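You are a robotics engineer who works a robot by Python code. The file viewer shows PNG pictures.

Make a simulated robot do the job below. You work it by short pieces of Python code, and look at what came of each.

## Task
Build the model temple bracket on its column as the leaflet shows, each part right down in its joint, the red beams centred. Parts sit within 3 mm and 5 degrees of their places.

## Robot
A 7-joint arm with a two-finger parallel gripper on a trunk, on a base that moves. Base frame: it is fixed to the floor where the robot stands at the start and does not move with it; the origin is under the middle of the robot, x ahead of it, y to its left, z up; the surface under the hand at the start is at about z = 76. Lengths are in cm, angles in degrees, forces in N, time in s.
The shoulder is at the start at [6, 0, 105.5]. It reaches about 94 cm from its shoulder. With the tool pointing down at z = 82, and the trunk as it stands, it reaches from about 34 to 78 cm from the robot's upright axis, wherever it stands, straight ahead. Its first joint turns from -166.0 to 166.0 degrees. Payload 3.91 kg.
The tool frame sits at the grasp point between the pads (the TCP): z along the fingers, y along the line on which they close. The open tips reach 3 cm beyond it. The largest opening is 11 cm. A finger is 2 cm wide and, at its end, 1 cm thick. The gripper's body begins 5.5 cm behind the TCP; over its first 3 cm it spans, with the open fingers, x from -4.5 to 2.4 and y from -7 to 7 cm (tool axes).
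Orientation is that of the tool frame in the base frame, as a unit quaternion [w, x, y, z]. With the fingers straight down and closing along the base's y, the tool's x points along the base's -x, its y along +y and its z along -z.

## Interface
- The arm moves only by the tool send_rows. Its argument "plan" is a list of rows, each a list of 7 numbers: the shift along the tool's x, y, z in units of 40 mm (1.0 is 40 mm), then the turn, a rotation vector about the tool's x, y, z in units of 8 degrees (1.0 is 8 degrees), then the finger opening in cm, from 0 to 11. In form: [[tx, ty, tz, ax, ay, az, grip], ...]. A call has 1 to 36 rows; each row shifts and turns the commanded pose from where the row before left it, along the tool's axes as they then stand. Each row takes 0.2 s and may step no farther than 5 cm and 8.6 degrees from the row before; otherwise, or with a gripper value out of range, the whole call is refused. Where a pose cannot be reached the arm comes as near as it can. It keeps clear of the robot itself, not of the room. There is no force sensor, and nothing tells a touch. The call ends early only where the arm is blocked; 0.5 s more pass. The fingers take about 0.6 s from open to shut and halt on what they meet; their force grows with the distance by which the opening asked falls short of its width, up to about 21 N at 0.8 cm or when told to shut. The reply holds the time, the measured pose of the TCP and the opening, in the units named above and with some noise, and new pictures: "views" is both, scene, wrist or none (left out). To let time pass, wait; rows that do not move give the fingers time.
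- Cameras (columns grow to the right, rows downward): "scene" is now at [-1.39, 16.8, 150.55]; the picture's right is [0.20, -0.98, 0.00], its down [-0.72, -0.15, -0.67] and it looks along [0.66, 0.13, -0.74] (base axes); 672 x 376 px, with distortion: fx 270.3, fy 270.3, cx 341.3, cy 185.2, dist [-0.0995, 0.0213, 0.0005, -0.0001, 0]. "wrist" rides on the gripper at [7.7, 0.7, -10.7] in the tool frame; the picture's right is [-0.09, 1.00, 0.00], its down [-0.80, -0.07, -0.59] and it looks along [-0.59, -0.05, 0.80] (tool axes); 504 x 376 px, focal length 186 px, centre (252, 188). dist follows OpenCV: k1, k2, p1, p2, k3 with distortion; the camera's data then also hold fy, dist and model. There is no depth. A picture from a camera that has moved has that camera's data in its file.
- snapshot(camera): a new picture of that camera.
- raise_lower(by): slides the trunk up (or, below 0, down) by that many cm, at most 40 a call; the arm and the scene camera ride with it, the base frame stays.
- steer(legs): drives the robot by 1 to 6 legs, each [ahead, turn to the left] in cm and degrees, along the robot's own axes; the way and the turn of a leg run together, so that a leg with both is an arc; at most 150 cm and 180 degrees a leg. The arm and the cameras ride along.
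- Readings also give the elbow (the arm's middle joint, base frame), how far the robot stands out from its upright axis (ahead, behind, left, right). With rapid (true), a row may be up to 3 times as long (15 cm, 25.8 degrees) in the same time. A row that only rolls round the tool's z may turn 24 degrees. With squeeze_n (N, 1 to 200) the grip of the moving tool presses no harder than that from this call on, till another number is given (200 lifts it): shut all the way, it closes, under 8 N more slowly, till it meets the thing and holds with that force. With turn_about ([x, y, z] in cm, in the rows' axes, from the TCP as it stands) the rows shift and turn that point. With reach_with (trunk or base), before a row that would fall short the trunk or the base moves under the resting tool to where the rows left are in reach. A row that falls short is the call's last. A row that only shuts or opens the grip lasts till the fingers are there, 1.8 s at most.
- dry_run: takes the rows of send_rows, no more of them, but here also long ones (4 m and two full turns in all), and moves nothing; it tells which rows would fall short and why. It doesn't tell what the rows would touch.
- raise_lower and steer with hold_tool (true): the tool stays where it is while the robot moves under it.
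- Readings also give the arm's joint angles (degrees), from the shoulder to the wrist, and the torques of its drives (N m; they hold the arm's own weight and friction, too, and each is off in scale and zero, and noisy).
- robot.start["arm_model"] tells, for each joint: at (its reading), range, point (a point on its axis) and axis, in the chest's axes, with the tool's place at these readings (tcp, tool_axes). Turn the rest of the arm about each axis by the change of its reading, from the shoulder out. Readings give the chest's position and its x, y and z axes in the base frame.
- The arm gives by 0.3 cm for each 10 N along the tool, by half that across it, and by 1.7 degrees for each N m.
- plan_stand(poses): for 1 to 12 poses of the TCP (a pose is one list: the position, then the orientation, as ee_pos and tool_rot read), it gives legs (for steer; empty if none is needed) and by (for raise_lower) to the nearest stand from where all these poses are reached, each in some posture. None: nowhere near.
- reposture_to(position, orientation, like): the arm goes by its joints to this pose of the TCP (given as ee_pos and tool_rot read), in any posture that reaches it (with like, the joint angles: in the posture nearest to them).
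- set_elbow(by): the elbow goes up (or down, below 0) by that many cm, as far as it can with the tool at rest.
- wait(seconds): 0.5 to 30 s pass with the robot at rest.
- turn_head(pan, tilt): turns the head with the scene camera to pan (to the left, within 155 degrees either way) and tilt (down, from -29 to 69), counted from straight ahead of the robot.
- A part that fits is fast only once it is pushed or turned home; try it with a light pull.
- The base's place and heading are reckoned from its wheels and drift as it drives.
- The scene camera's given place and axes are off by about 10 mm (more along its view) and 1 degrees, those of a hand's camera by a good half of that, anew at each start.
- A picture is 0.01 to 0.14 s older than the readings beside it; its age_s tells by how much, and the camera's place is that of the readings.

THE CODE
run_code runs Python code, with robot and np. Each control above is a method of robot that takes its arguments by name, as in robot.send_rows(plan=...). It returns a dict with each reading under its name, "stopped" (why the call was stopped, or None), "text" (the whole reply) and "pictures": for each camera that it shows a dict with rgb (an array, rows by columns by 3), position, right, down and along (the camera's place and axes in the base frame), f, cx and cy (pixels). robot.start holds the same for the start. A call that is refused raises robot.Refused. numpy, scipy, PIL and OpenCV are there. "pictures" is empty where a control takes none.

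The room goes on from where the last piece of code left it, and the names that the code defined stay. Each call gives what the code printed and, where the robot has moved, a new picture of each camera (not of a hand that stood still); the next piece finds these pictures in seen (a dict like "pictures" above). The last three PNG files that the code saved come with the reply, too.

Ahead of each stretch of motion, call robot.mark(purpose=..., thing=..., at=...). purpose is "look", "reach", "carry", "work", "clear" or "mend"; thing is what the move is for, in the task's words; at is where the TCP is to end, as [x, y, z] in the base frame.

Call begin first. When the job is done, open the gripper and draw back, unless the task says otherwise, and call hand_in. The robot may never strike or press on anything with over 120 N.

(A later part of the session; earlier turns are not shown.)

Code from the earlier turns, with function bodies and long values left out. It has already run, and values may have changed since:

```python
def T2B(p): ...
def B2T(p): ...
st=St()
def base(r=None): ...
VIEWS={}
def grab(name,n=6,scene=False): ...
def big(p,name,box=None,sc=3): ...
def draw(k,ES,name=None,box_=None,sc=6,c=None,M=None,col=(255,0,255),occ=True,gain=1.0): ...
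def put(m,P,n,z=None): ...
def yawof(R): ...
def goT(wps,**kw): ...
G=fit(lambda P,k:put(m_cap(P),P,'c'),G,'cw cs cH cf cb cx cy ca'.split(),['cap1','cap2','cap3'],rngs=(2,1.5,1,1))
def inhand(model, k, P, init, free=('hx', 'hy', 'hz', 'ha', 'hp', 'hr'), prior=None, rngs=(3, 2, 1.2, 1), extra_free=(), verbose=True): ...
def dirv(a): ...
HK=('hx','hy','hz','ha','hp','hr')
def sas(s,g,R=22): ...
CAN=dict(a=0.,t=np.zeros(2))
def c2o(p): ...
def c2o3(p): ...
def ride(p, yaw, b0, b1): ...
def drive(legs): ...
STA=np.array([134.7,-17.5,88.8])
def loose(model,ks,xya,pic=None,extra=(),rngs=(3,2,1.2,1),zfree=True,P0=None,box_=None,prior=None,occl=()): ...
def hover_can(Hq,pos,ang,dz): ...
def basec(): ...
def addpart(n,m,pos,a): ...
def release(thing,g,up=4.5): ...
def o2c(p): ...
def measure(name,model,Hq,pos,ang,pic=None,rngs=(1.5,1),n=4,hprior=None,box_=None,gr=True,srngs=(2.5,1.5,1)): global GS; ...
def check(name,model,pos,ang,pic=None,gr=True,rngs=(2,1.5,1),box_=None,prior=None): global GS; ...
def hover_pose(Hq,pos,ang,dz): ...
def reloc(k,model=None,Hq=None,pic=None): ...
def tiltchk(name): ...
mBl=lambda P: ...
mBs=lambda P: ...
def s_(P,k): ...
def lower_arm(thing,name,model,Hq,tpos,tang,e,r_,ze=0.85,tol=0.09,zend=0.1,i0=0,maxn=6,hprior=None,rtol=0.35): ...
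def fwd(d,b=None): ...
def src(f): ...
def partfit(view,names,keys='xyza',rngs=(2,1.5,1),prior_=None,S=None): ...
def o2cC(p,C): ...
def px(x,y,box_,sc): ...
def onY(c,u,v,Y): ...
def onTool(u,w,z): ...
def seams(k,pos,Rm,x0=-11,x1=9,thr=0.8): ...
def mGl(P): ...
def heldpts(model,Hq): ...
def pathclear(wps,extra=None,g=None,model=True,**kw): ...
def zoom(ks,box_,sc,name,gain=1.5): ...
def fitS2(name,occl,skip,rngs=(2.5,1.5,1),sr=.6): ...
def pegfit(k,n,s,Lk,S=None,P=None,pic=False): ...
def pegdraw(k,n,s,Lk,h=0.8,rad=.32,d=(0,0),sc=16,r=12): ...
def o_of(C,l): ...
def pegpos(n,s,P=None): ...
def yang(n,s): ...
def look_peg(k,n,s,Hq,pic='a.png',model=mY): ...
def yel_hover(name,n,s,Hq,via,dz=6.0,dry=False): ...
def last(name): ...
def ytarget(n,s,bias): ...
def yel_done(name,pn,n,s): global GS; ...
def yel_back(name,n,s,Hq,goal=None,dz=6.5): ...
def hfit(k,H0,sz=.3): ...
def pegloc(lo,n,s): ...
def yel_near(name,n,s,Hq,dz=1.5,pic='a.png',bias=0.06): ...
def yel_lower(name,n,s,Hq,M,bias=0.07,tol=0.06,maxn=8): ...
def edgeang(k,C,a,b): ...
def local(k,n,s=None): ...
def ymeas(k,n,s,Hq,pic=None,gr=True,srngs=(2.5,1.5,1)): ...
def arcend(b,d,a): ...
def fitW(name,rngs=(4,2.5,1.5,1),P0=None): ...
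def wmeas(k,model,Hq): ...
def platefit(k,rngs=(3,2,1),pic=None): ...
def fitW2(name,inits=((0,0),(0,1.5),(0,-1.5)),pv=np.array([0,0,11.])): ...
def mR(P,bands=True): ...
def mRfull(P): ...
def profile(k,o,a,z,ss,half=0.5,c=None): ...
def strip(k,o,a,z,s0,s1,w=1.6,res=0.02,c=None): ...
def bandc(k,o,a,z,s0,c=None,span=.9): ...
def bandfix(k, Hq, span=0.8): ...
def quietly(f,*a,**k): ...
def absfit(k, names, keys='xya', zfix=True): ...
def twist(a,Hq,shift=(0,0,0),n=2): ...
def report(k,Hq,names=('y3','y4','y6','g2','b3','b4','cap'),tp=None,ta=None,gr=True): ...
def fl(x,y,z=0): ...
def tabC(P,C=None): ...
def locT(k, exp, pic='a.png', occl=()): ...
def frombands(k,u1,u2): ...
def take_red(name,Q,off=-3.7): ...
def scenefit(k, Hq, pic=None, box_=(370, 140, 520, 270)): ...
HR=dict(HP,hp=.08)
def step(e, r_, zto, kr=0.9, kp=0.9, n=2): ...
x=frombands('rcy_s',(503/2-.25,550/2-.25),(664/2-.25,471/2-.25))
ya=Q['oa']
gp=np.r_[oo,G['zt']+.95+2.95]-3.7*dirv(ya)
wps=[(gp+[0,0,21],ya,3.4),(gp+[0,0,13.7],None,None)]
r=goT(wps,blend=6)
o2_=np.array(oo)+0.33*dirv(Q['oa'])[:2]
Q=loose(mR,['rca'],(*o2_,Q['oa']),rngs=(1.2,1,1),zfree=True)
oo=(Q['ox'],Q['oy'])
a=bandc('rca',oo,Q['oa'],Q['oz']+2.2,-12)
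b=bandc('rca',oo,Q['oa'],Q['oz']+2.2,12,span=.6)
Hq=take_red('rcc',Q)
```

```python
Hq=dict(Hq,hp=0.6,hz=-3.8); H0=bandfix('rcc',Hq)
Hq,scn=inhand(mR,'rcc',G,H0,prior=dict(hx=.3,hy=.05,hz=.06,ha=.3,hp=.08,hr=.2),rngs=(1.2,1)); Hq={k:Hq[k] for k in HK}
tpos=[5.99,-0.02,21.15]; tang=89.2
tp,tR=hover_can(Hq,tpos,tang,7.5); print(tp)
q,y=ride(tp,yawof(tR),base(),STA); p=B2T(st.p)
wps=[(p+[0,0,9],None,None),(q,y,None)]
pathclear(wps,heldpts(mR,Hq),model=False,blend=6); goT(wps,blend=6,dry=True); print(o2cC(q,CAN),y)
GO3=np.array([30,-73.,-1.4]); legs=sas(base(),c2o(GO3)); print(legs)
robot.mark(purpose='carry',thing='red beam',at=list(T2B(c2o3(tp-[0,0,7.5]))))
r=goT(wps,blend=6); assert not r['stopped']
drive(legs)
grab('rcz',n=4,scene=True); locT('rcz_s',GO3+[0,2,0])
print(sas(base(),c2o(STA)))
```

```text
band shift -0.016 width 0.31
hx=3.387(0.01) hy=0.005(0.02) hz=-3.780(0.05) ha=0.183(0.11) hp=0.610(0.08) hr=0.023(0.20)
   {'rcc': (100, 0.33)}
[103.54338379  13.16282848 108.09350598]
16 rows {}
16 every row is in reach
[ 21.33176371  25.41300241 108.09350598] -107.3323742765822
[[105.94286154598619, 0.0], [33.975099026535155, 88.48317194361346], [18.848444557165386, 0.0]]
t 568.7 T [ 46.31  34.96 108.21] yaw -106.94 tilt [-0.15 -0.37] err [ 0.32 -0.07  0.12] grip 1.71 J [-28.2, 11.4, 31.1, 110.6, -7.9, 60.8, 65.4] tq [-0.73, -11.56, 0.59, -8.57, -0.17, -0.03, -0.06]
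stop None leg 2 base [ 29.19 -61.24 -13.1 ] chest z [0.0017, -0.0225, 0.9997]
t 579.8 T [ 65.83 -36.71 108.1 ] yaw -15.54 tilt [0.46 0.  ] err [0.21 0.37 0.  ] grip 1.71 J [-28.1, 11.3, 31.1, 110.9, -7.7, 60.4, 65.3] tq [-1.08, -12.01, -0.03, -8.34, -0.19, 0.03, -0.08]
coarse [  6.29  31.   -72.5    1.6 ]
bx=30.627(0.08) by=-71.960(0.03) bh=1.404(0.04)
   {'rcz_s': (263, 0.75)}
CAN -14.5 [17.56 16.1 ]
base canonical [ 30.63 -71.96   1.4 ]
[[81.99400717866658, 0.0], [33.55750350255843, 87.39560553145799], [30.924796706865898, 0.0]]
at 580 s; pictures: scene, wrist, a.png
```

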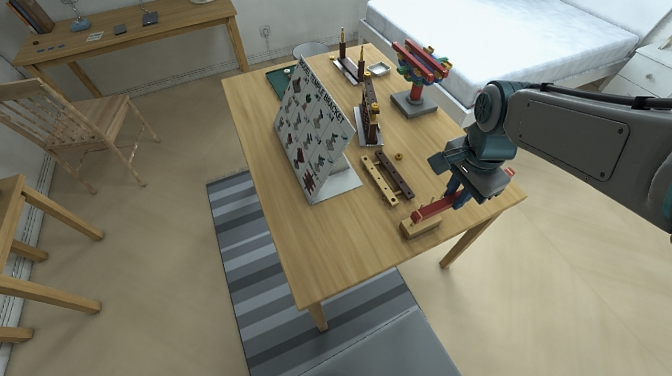

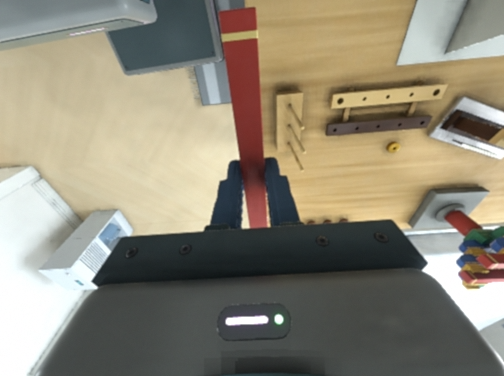

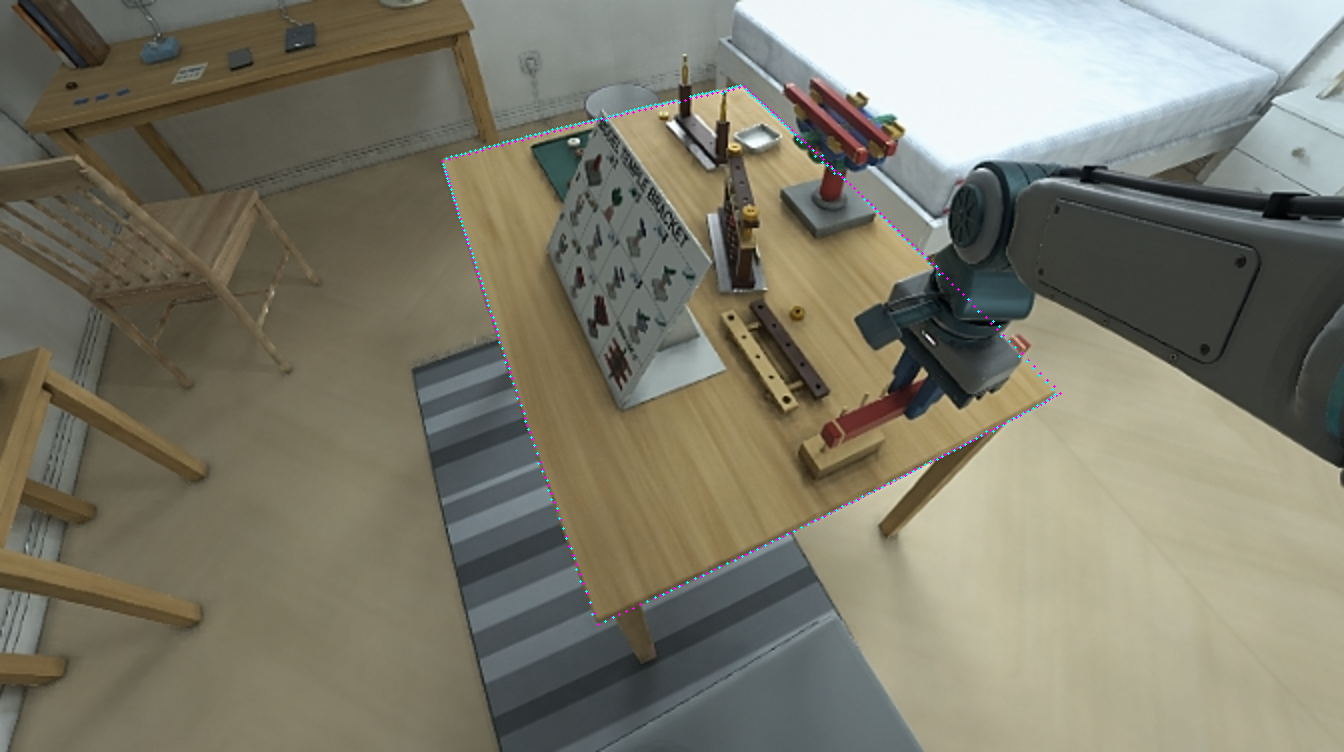

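```python
legs=sas(base(),c2o(STA+[.9,0,0])); print(legs)
robot.mark(purpose='carry',thing='red beam',at=list(T2B(c2o3(tp-[0,0,7.5]))))
drive(legs)
grab('rch',n=4,scene=True); locT('rch_s',STA,pic=None); BEXP=basec()
Hq=bandfix('rch',Hq); G.update(wa=0.,wx=0.,wy=0.)
S=reloc('rch',mR,Hq,pic='a.png')
```

```text
[[82.89474017206788, 0.0], [33.55750350255843, 87.39560553145799], [30.902715931541884, 0.0]]
stop None leg 2 base [140.46 -35.78  74.7 ] chest z [-0.0002, 0.0001, 1.0]
t 589.6 T [117.24   1.37 107.95] yaw 71.79 tilt [0.13 0.4 ] err [-0.47 -0.18 -0.15] grip 1.71 J [-25.5, 7.2, 30.3, 113.9, -4.5, 59.8, 60.6] tq [-1.04, -10.65, -0.24, -7.93, -0.2, 0.05, 0.0]
coarse [  5.52 133.2  -19.5   88.8 ]
bx=133.082(0.03) by=-19.349(0.05) bh=88.967(0.04)
   {'rch_s': (229, 0.17)}
CAN -14.27 [16.25 15.77]
base canonical [133.08 -19.35  88.97]
band shift 0.015 width 0.32
coarse [  4.26 115.2    8.07 -17.32]
px=115.224(0.02) py=8.193(0.03) pa=-17.413(0.32) zt=75.755(0.02) sr=-0.045(0.10) sp=0.060(0.10) wx=-0.017(0.03) wy=-0.001(0.03) wa=0.053(0.32)
   {'rch': (449, 0.44)}
CAN -14.36 [16.28 16.06]
base canonical [133.15 -19.42  89.06]
at 590 s; pictures: scene, wrist, a.png
```

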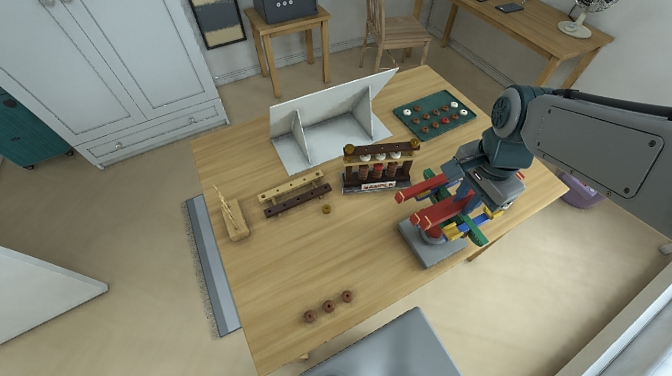

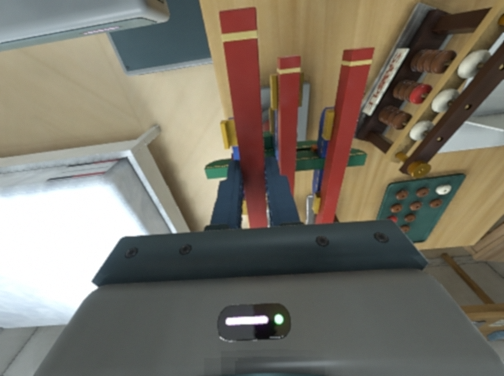

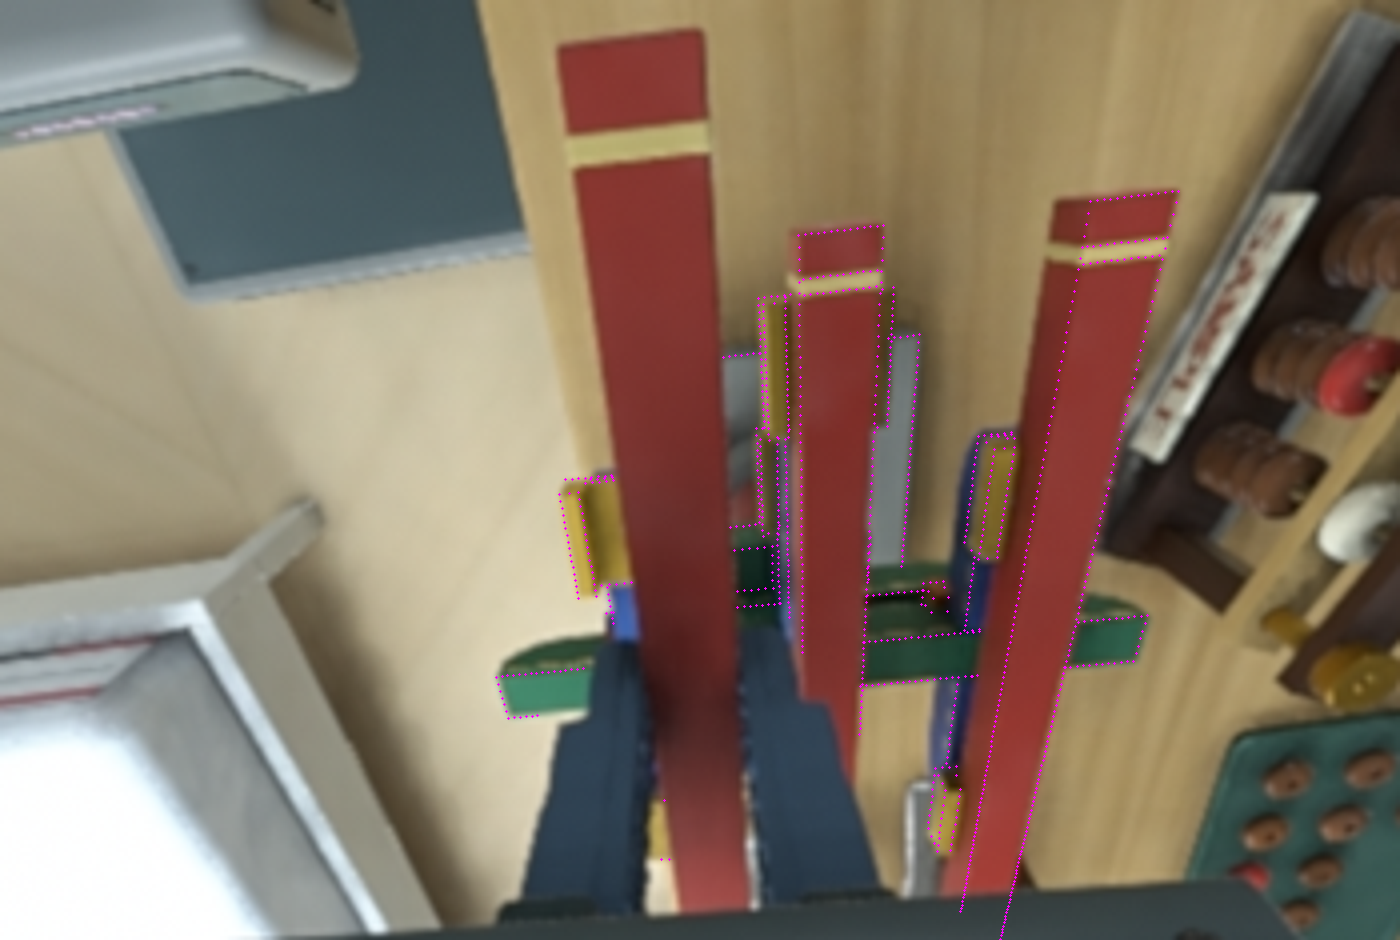

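```python
G.update(wa=0.,wx=0.,wy=0.,pa=S['pa']+S['wa'])
Sk=dict(G,**{f:VIEWS['rbk']['S'][f] for f in 'px py pa zt sr sp wx wy wa'.split()}); VIEWS['rbk']['occ']=[]
partfit('rbk',['y4','y5','b4','g2','r1','r2'],'xya',S=Sk)
tpos=[5.99,-0.02,21.2]; tang=89.1
H2,e,r_=measure('rch',mR,Hq,tpos,tang,gr=False,hprior=HR)
Hq=dict(H2,hz=-3.79,hp=0.6)
hp_,hR=hover_pose(Hq,tpos,tang,2.4)
robot.mark(purpose='carry',thing='red beam',at=list(T2B(hp_-[0,0,2.4])))
r=goT([(hp_+[0,0,1.8],hR,None),(hp_,None,None)],vmax=2.5,blend=1.5); assert not r['stopped']
grab('rcm',n=6,scene=True)
H2,e,r_=measure('rcm',mR,Hq,tpos,tang,pic='a.png',gr=False,hprior=HR)
partfit('rcm',['y4','r1','r2','g2'],'xyza',S=VIEWS['rcm']['S'])
P,Qs=scenefit('rcm',H2,'b.png',(380,140,540,275))
```

```text
y4 {'x': (5.89, 0.01), 'y': (-6.06, 0.02), 'a': (269.08, 0.7)} 91
y5 {'x': (6.14, 0.02), 'y': (5.95, 0.04), 'a': (89.34, 1.32)} 56
b4 {'x': (5.94, 0.02), 'y': (-0.09, 0.05), 'a': (89.33, 0.43)} 30
g2 {'x': (0.05, 0.04), 'y': (-0.12, 0.02), 'a': (179.9, 0.17)} 62
r1 {'x': (0.01, 0.03), 'y': (-0.03, 0.01), 'a': (89.92, 0.2)} 61
r2 {'x': (-6.03, 0.01), 'y': (0.0, 0.01), 'a': (89.82, 0.08)} 166
 hand [3.4, 0.02, -3.8, 0.17, 0.61, -0.04] 100 | col [115.22, 8.19, -17.41, 75.75, -0.04, 0.06, -0.02, -0.0, 0.04] 448 
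   ERR [-2.63 -1.76  7.22] rot [-0.15 -0.04  0.22] tq [-1.04, -10.65, -0.24, -7.93]
t 591.6 T [119.57   3.   103.13] yaw 71.81 tilt [0.18 1.03] err [-0.3  -0.12  0.08] grip 1.71 J [-24.0, 10.3, 28.3, 118.9, -7.0, 51.5, 59.0] tq [-0.8, -11.31, -0.1, -7.42, -0.19, 0.07, -0.06]
 hand [3.4, 0.02, -3.81, 0.16, 0.6, -0.05] 98 | col [115.18, 8.3, -17.38, 75.63, -0.34, -0.07, -0.0, 0.01, -0.17] 549 
   ERR [-0.26 -0.22  2.53] rot [0.79 0.02 0.42] tq [-0.8, -11.31, -0.1, -7.42]
y4 {'x': (5.88, 0.01), 'y': (-5.99, 0.04), 'z': (19.66, 0.1), 'a': (269.14, 0.61)} 44
r1 {'x': (0.16, 0.06), 'y': (-0.03, 0.01), 'z': (21.34, 0.13), 'a': (89.54, 0.12)} 79
r2 {'x': (-6.02, 0.12), 'y': (-0.01, 0.01), 'z': (21.16, 0.15), 'a': (89.75, 0.1)} 74
g2 {'x': (-0.03, 0.02), 'y': (-0.1, 0.04), 'z': (17.4, 0.04), 'a': (179.91, 0.25)} 30
scene: shift [-0.1, -0.08, 0.08, 0.0] 313 | beam by wrist [ 5.82 -0.32 23.73] rise 0.74 | by scene [ 5.8  -0.37 23.68] rise 0.49 (0.43) 69
at 592 s; pictures: scene, wrist, a.png, b.png
```

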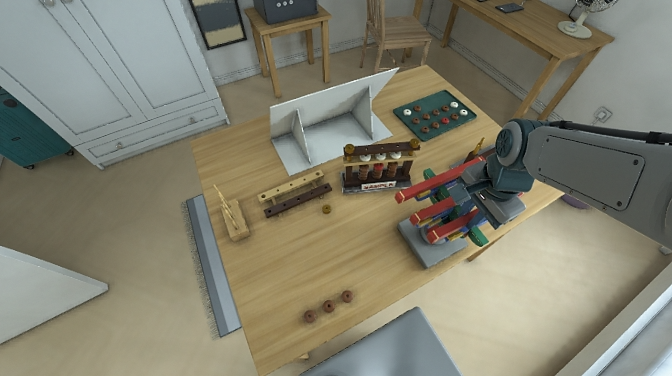

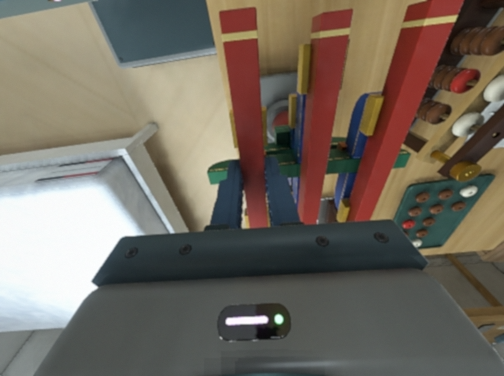

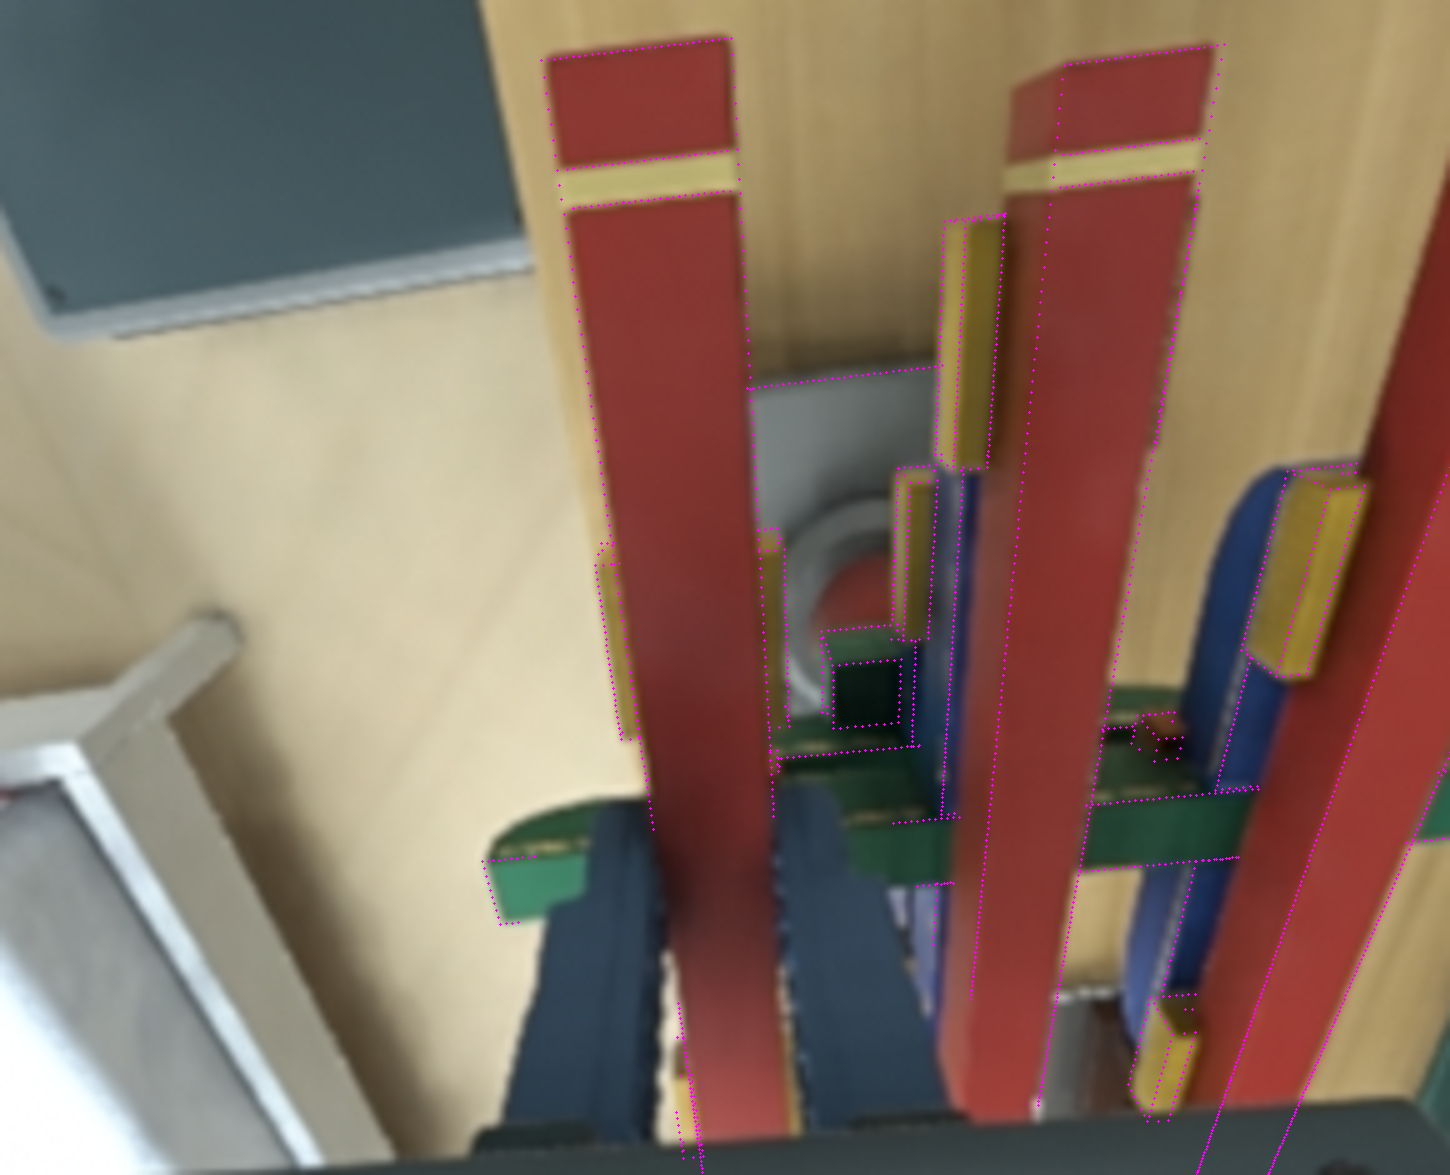

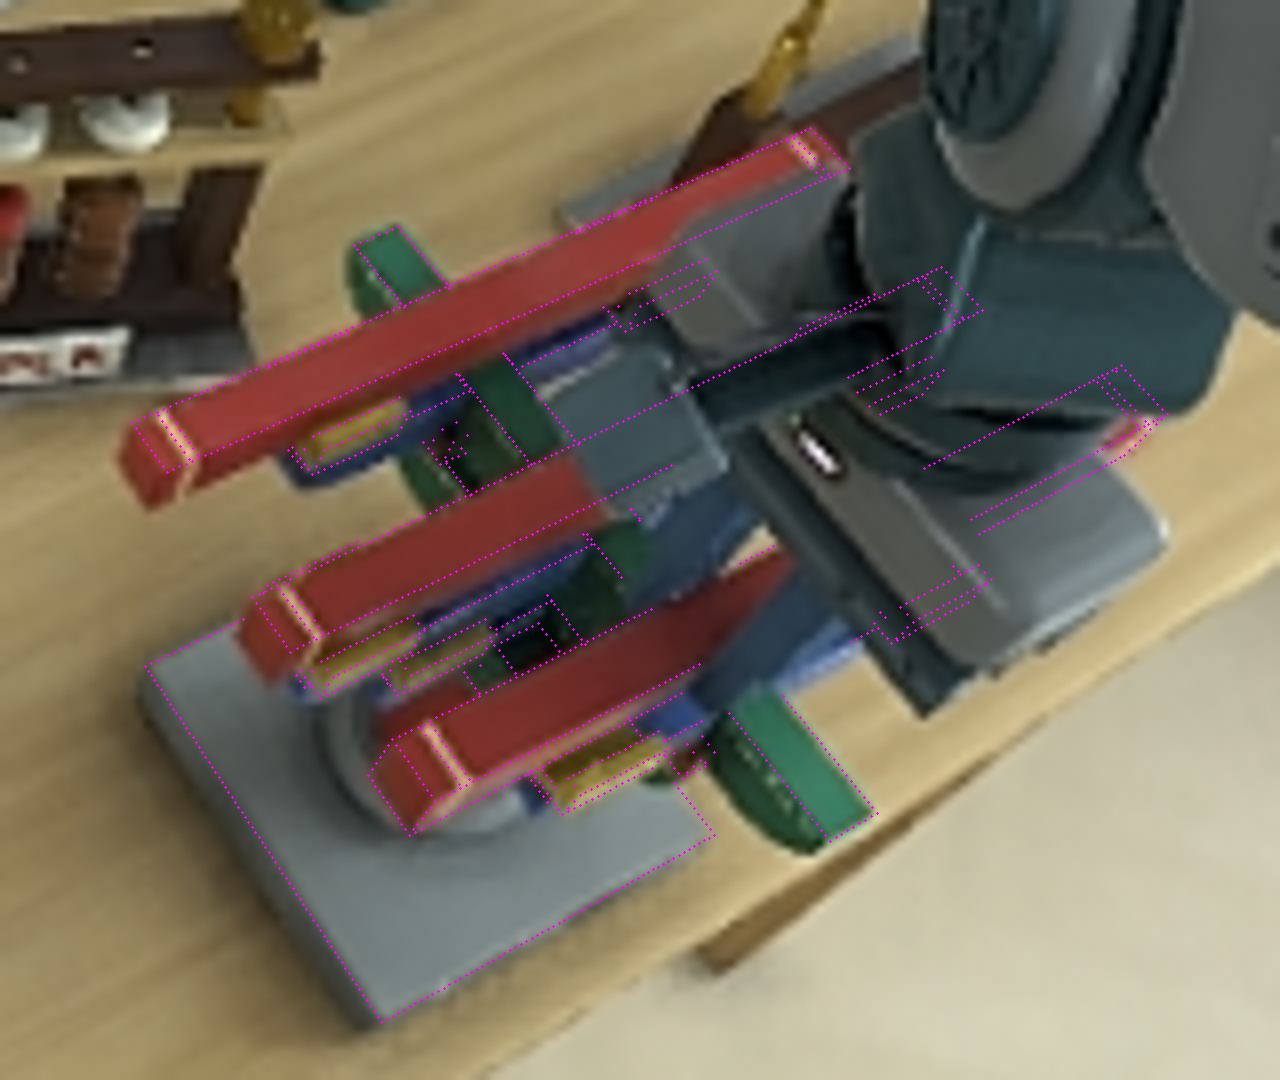

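```python
tpos=[6.0,-0.02,21.15]; tang=88.8
Hq=dict(H2,hp=0.6,hz=-3.8)
H2,e,r_=measure('rcm',mR,Hq,tpos,tang,gr=False,hprior=HR)
robot.mark(purpose='work',thing='red beam',at=list(st.p-[0,0,e[2]]))
step(e,r_,1.2,kr=.8,kp=.9)
grab('rcl1',n=6,scene=True)
H2,e,r_=measure('rcl1',mR,Hq,tpos,tang,gr=False,hprior=HR,pic='a.png'); print(tiltchk('rcl1'))
partfit('rcl1',['y4','r1','r2','g2'],'xyza',S=VIEWS['rcl1']['S'])
```

```text
hand [3.4, 0.02, -3.82, 0.16, 0.6, -0.06] 98 | col [115.18, 8.3, -17.37, 75.63, -0.34, -0.08, -0.0, 0.01, -0.17] 549 
   ERR [-0.27 -0.22  2.57] rot [0.78 0.02 0.72] tq [-0.8, -11.31, -0.1, -7.42]
 hand [3.4, 0.02, -3.82, 0.16, 0.6, -0.06] 99 | col [115.18, 8.16, -17.32, 75.56, -0.36, -0.17, -0.0, 0.01, -0.15] 537 
   ERR [-0.05 -0.06  1.16] rot [-0.16 -0.04 -0.39] tq [-1.22, -11.7, 0.22, -7.34]
(array([-0.34572624, -0.43492801]), 569)
y4 {'x': (5.88, 0.01), 'y': (-6.0, 0.03), 'z': (19.7, 0.08), 'a': (269.09, 0.48)} 69
r1 {'x': (0.02, 0.09), 'y': (-0.03, 0.01), 'z': (21.04, 0.2), 'a': (90.15, 0.12)} 70
r2 {'x': (-6.03, 0.13), 'y': (-0.01, 0.01), 'z': (21.18, 0.14), 'a': (89.76, 0.11)} 59
g2 {'x': (-0.02, 0.02), 'y': (-0.1, 0.04), 'z': (17.44, 0.03), 'a': (179.83, 0.33)} 30
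at 592 s; pictures: scene, wrist, a.png
```

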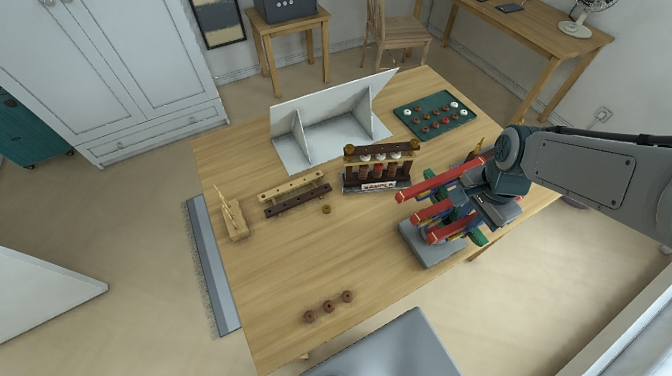

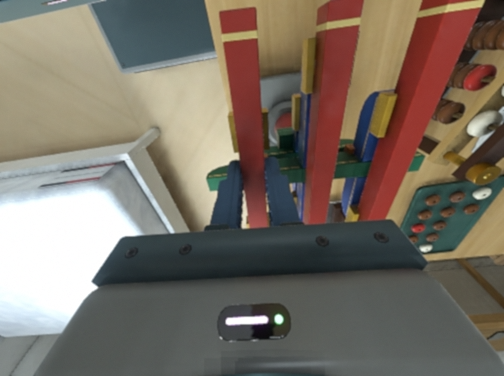

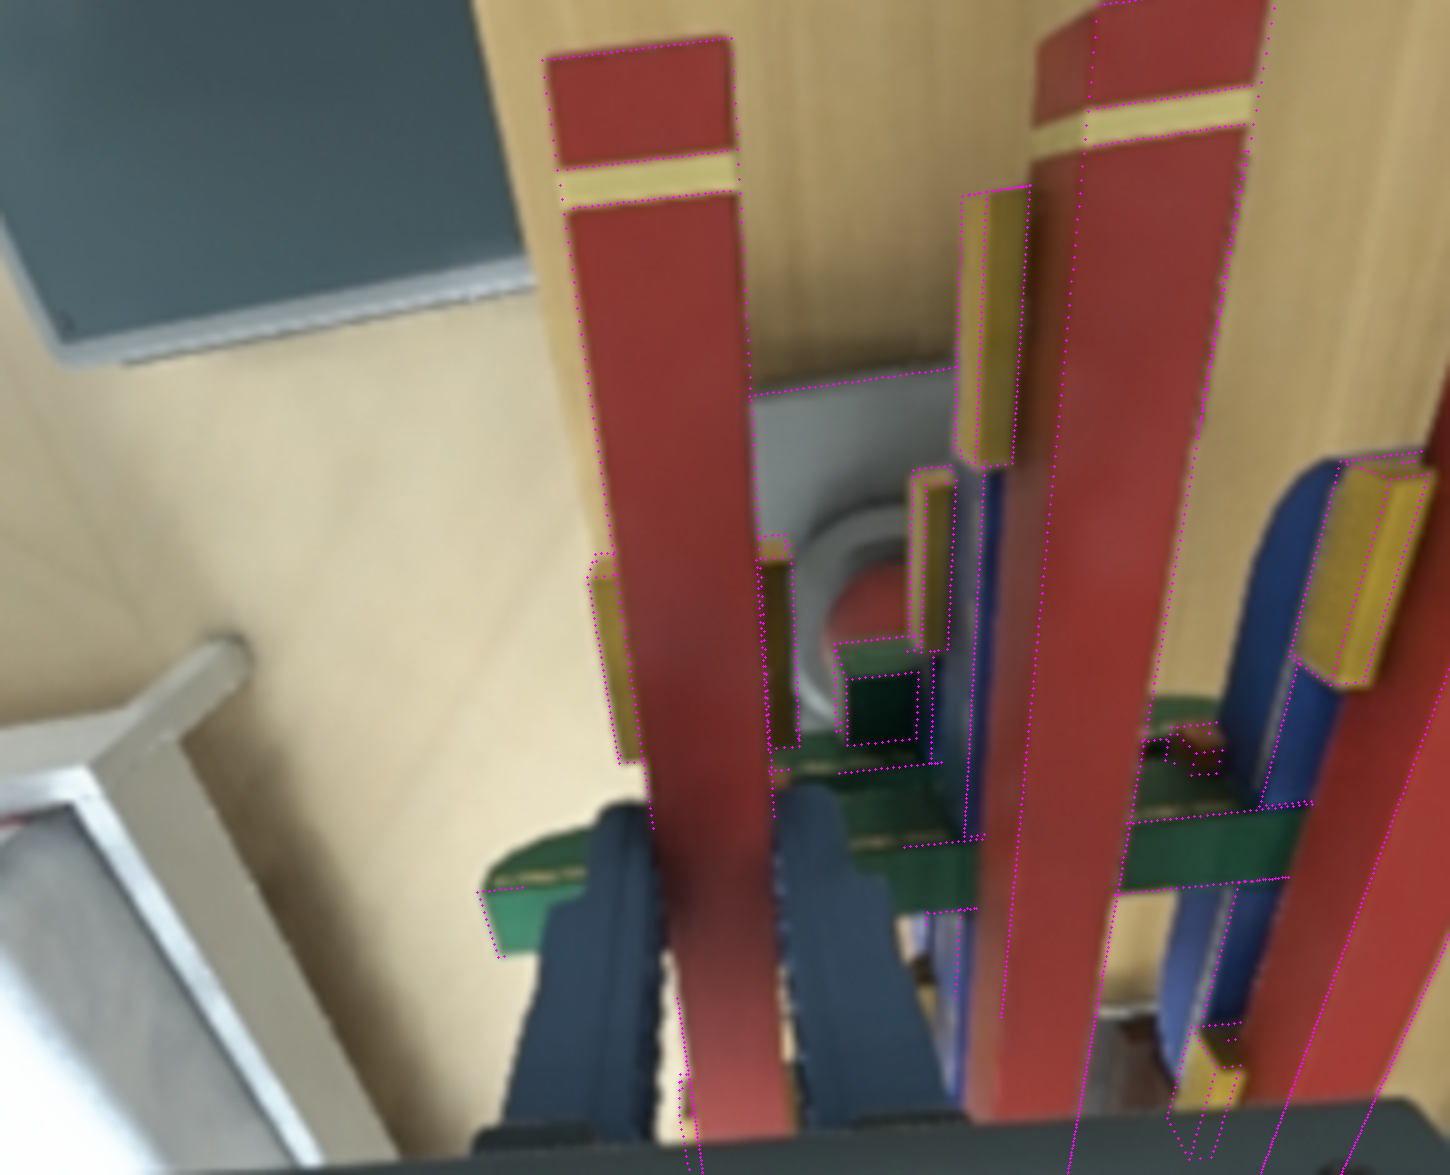

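```python
step(e,r_*[.5,0,1],0.55,kr=.75,kp=.8)
grab('rcl2',n=6,scene=True)
H2,e,r_=measure('rcl2',mR,Hq,tpos,tang,gr=False,hprior=HR,pic='a.png'); print(tiltchk('rcl2'))
partfit('rcl2',['y4','r1','r2','g2'],'xyza',S=VIEWS['rcl2']['S'])
d=np.abs(VIEWS['rcl2_s']['rgb'].astype(int)-VIEWS['rcm_s']['rgb'].astype(int)).max(2); print('far beam, change in the scene picture',d[188:204,393:412].mean().round(1))
```

```text
hand [3.4, 0.02, -3.82, 0.17, 0.6, -0.06] 99 | col [115.17, 8.23, -17.32, 75.64, -0.4, -0.22, -0.0, 0.01, -0.25] 527 
   ERR [ 0.01 -0.1   0.4 ] rot [ 0.05  0.08 -0.12] tq [-0.55, -12.28, 0.04, -7.33]
(array([-0.36214639, -0.44668688]), 549)
y4 {'x': (5.89, 0.01), 'y': (-5.95, 0.03), 'z': (19.58, 0.08), 'a': (268.5, 0.52)} 71
r1 {'x': (-0.01, 0.09), 'y': (-0.03, 0.01), 'z': (21.03, 0.19), 'a': (90.3, 0.13)} 71
r2 {'x': (-6.03, 0.13), 'y': (-0.02, 0.01), 'z': (21.2, 0.13), 'a': (89.79, 0.12)} 56
g2 {'x': (-0.06, 0.02), 'y': (-0.12, 0.04), 'z': (17.47, 0.03), 'a': (179.65, 0.33)} 29
far beam, change in the scene picture 3.4
at 594 s; pictures: scene, wrist, a.png
```

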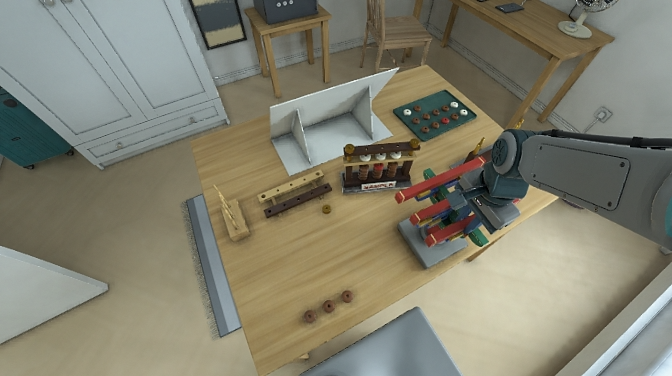

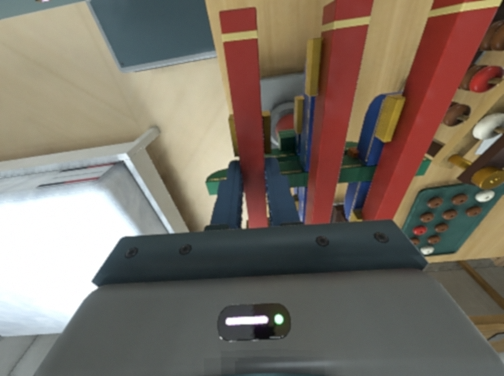

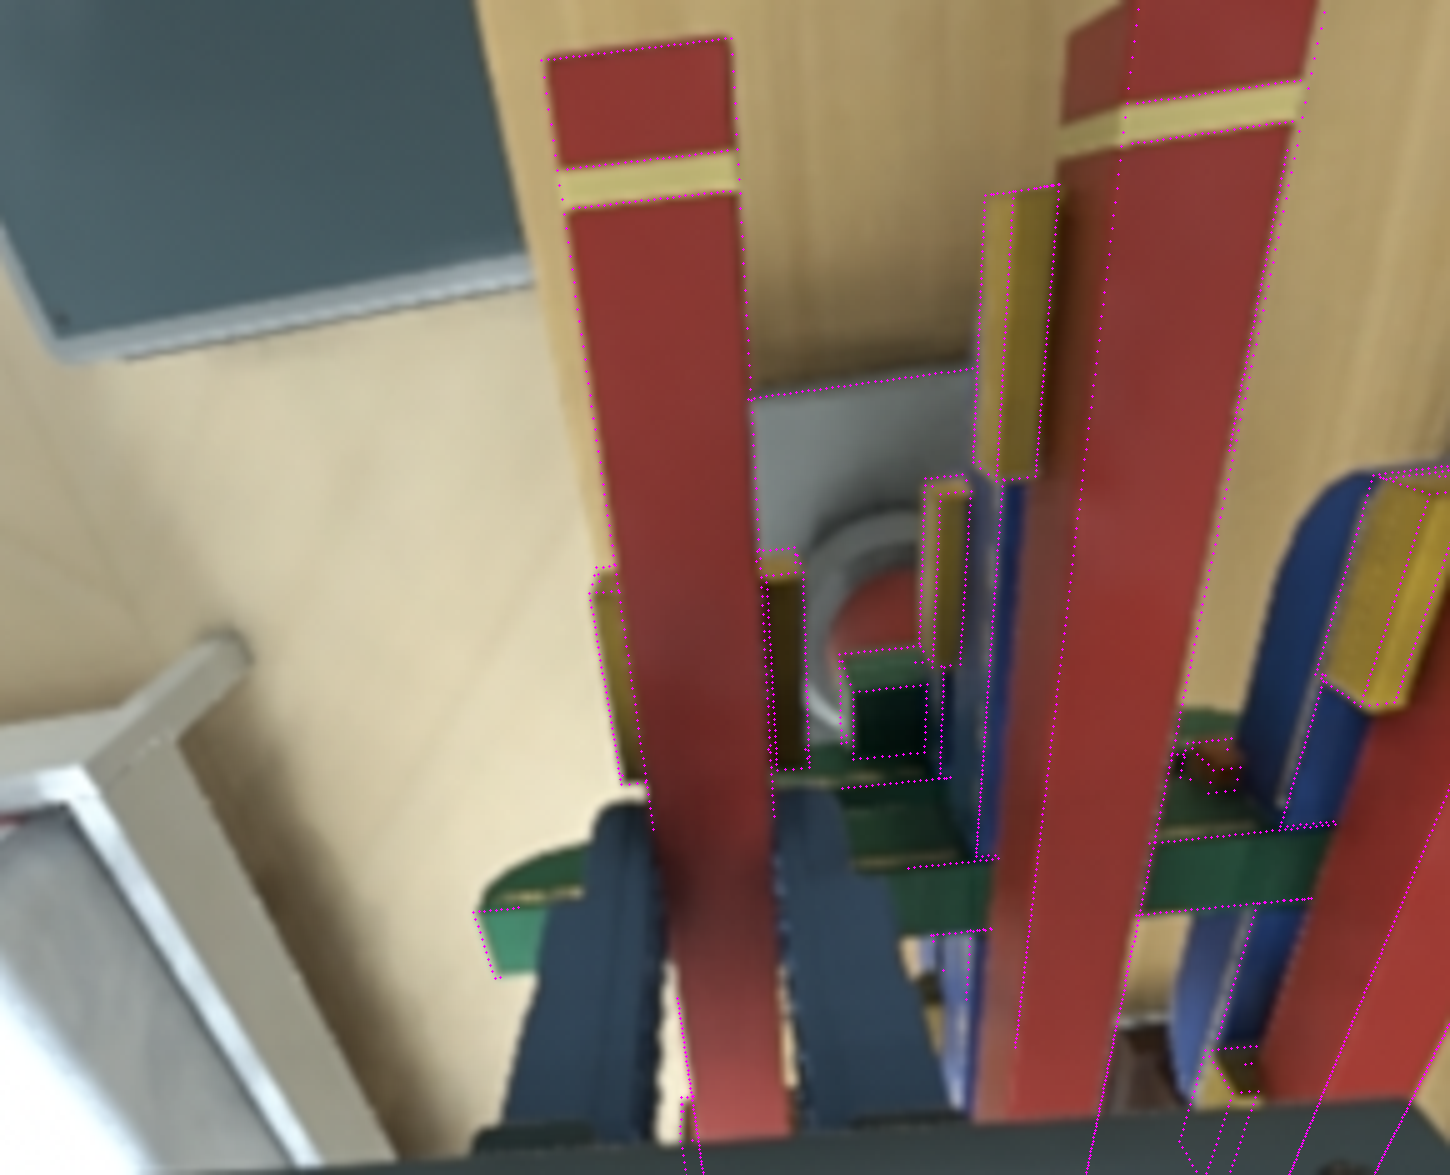

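```python
tpos=[5.99,-0.01,21.15]; tang=90.
H2,e,r_=measure('rcl2',mR,Hq,tpos,tang,gr=False,hprior=HR)
step(e,r_*[0,0,1],0.13,kr=.95,kp=.9,n=3)
G.update(b4_a=90.,y4_x=5.99,y5_x=6.0,y4_a=270.,y5_a=90.)
grab('rcl3',n=6,scene=True)
H2,e,r_=measure('rcl3',mR,Hq,tpos,tang,gr=False,hprior=HR,pic='a.png'); print(tiltchk('rcl3'))
partfit('rcl3',['y4','r1','r2','g2'],'xyza',S=VIEWS['rcl3']['S'])
P,Qs=scenefit('rcl3',H2,'b.png',(380,140,540,275))
d=np.abs(VIEWS['rcl3_s']['rgb'].astype(int)-VIEWS['rcm_s']['rgb'].astype(int)).max(2); print('far beam, change in the scene picture',d[188:204,393:412].mean().round(1))
```

```text
hand [3.4, 0.02, -3.82, 0.17, 0.6, -0.06] 99 | col [115.17, 8.23, -17.32, 75.64, -0.4, -0.22, -0.0, 0.01, -0.25] 527 
   ERR [ 0.02 -0.11  0.4 ] rot [ 0.05  0.07 -1.32] tq [-0.55, -12.28, 0.04, -7.33]
 hand [3.4, 0.02, -3.82, 0.17, 0.6, -0.06] 100 | col [115.24, 8.29, -17.36, 75.8, -0.33, -0.22, 0.0, -0.0, -0.18] 462 
   ERR [0.05 0.04 0.04] rot [-0.18  0.02  0.25] tq [-0.43, -12.51, 0.37, -6.64]
(array([-0.83545697,  0.14791841]), 540)
y4 {'x': (6.02, 0.01), 'y': (-5.97, 0.02), 'z': (19.65, 0.07), 'a': (270.04, 0.45)} 69
r1 {'x': (-0.02, 0.1), 'y': (-0.03, 0.01), 'z': (21.02, 0.18), 'a': (90.23, 0.14)} 70
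r2 {'x': (-6.04, 0.13), 'y': (-0.01, 0.01), 'z': (21.18, 0.13), 'a': (89.72, 0.14)} 52
g2 {'x': (-0.06, 0.02), 'y': (-0.12, 0.03), 'z': (17.44, 0.03), 'a': (179.66, 0.25)} 32
scene: shift [-0.14, -0.05, 0.12, -0.17] 318 | beam by wrist [ 6.02  0.04 21.19] rise -0.17 | by scene [6.01e+00 1.00e-02 2.12e+01] rise 0.05 (0.79) 49
far beam, change in the scene picture 3.0
at 595 s; pictures: scene, wrist, a.png, b.png
```

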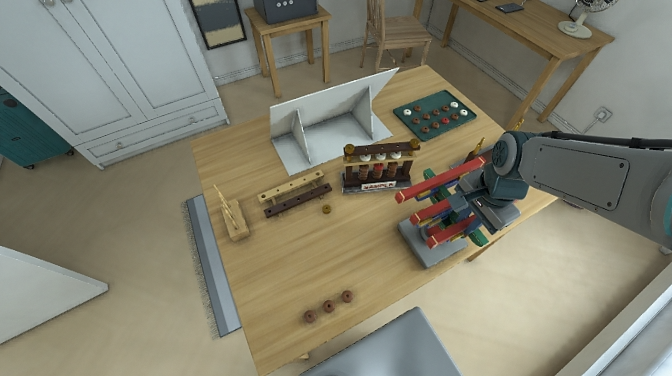

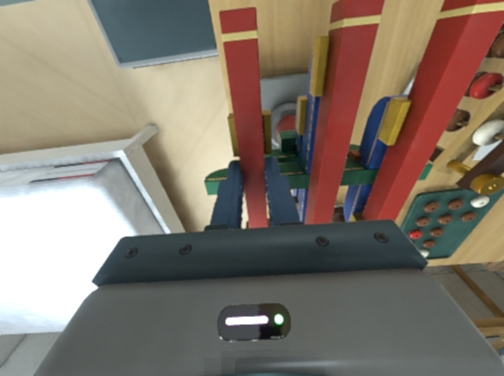

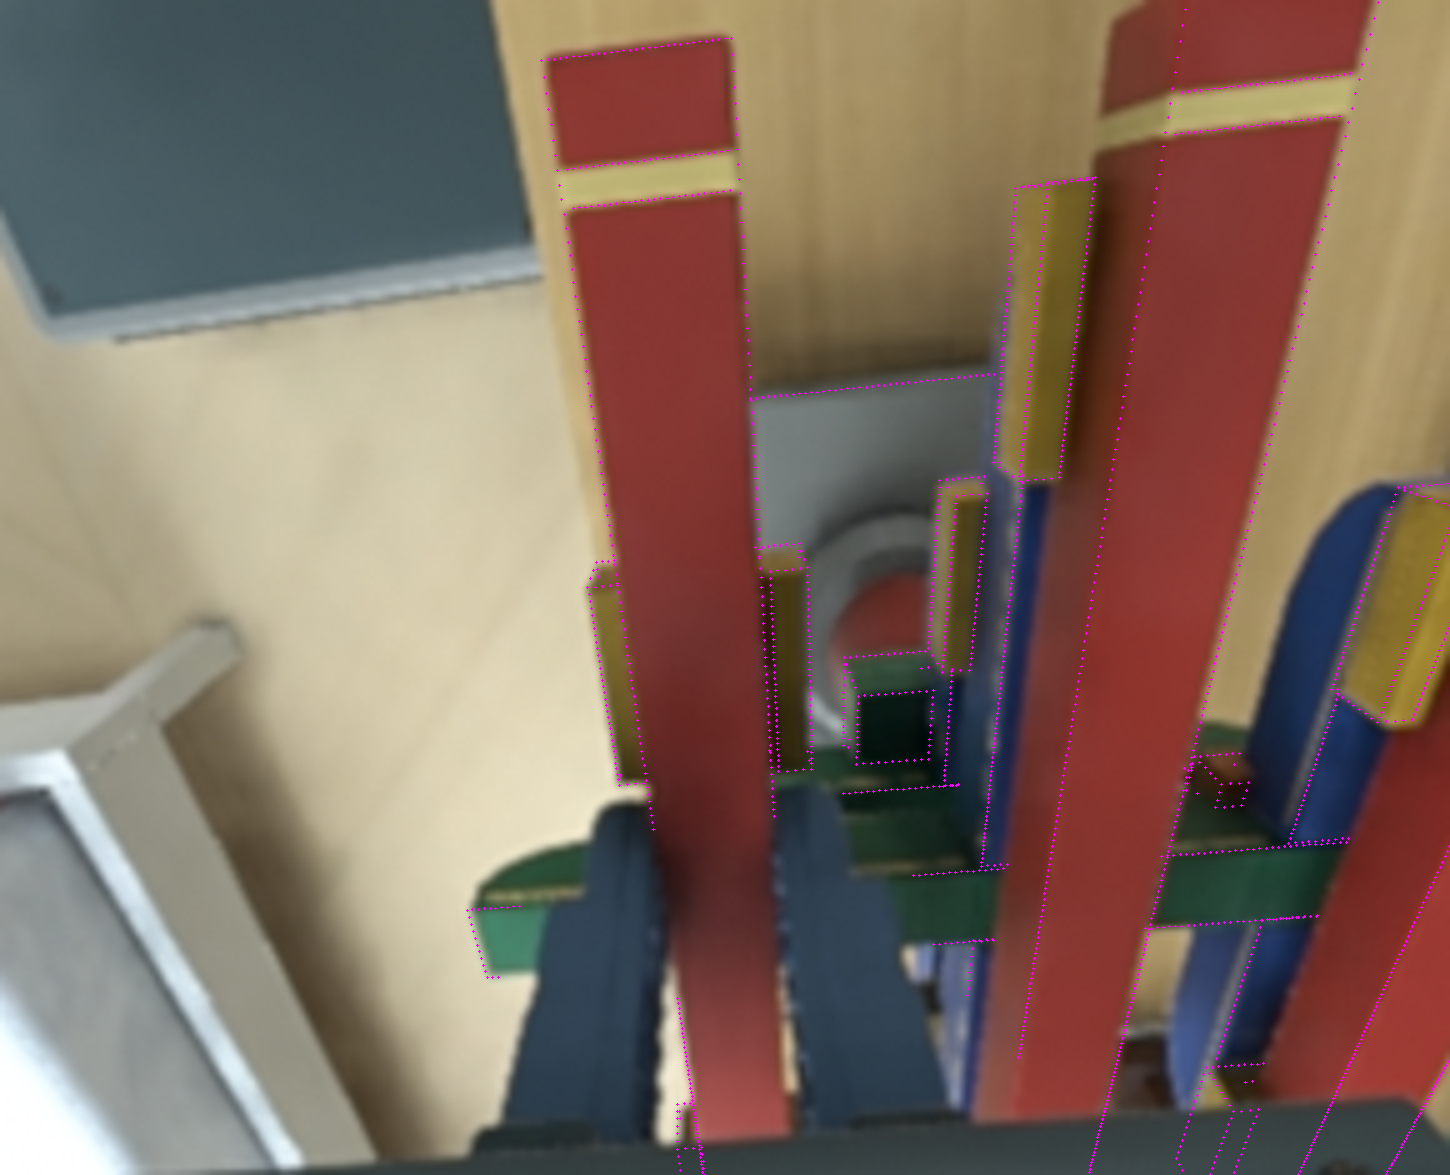

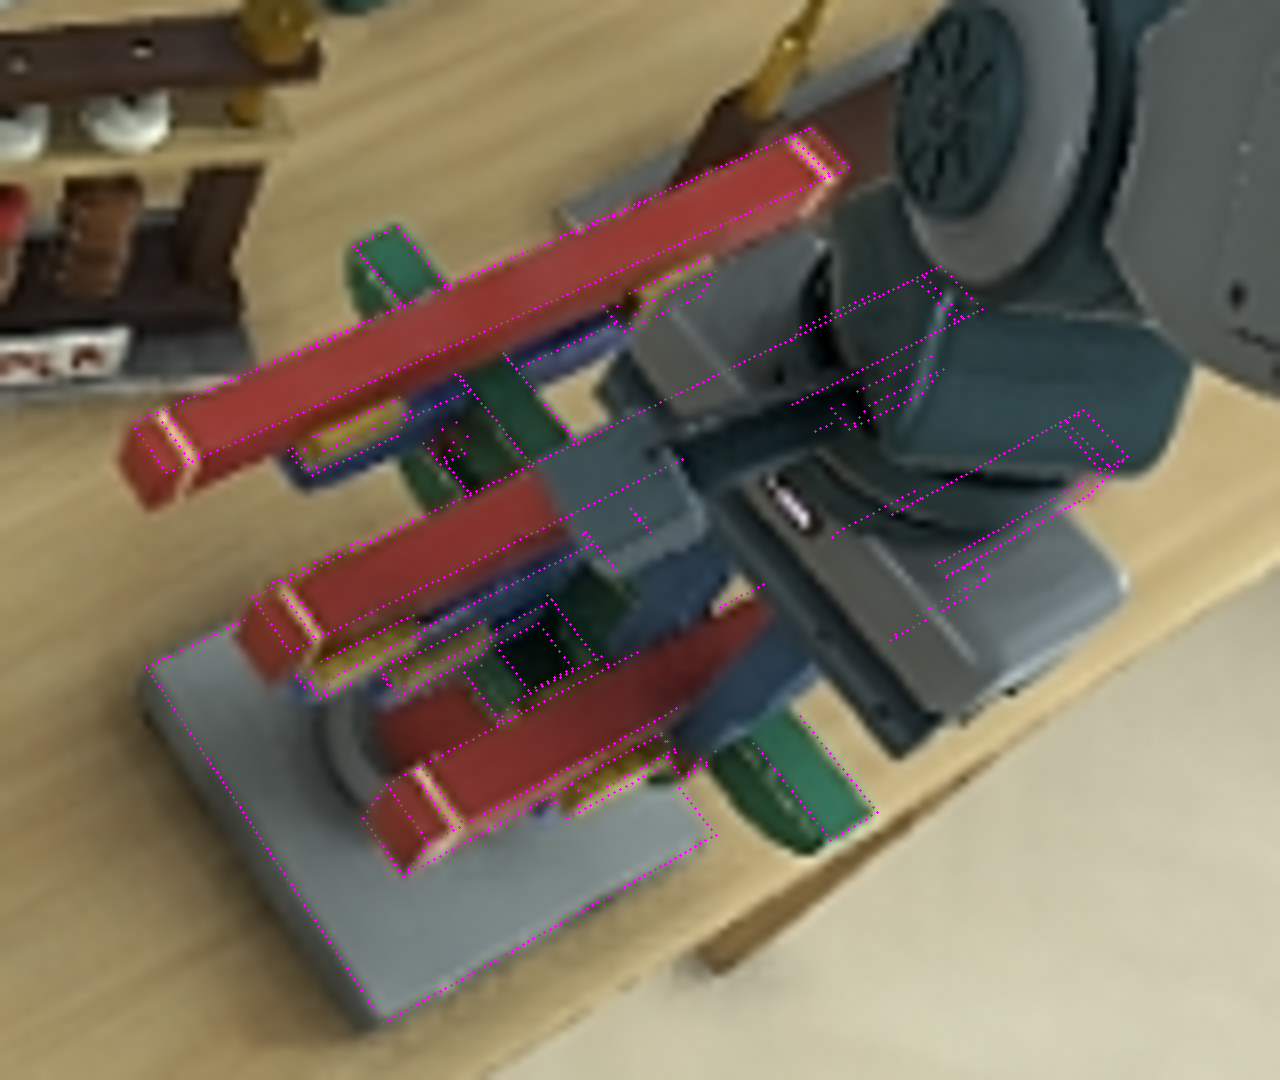

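```python
release('red beam',3.4,up=11)
grab('rck',n=10,scene=True)
Qc=check('rck',mR,[5.99,0,21.15],90,pic='a.png',gr=False,box_=(200,20,400,235),rngs=(2,1.5,1))
addpart('r3',mR,[5.99+Qc['ex'],Qc['ey'],21.15],90+Qc['ea'])
big(VIEWS['rck_s'],'b.png',(380,140,540,275),8)
```

```text
col [115.23, 8.25, -17.57, 75.78, -0.06, 0.19, -0.02, 0.0, -0.07] SITS {'ex': (0.03, 0.04), 'ey': (0.06, 0.02), 'ez': (-0.12, 0.12), 'ea': (0.16, 0.08), 'er': (0.27, 0.61), 'ep': (0.13, 0.96)} 170
at 597 s; pictures: scene, wrist, a.png, b.png
```

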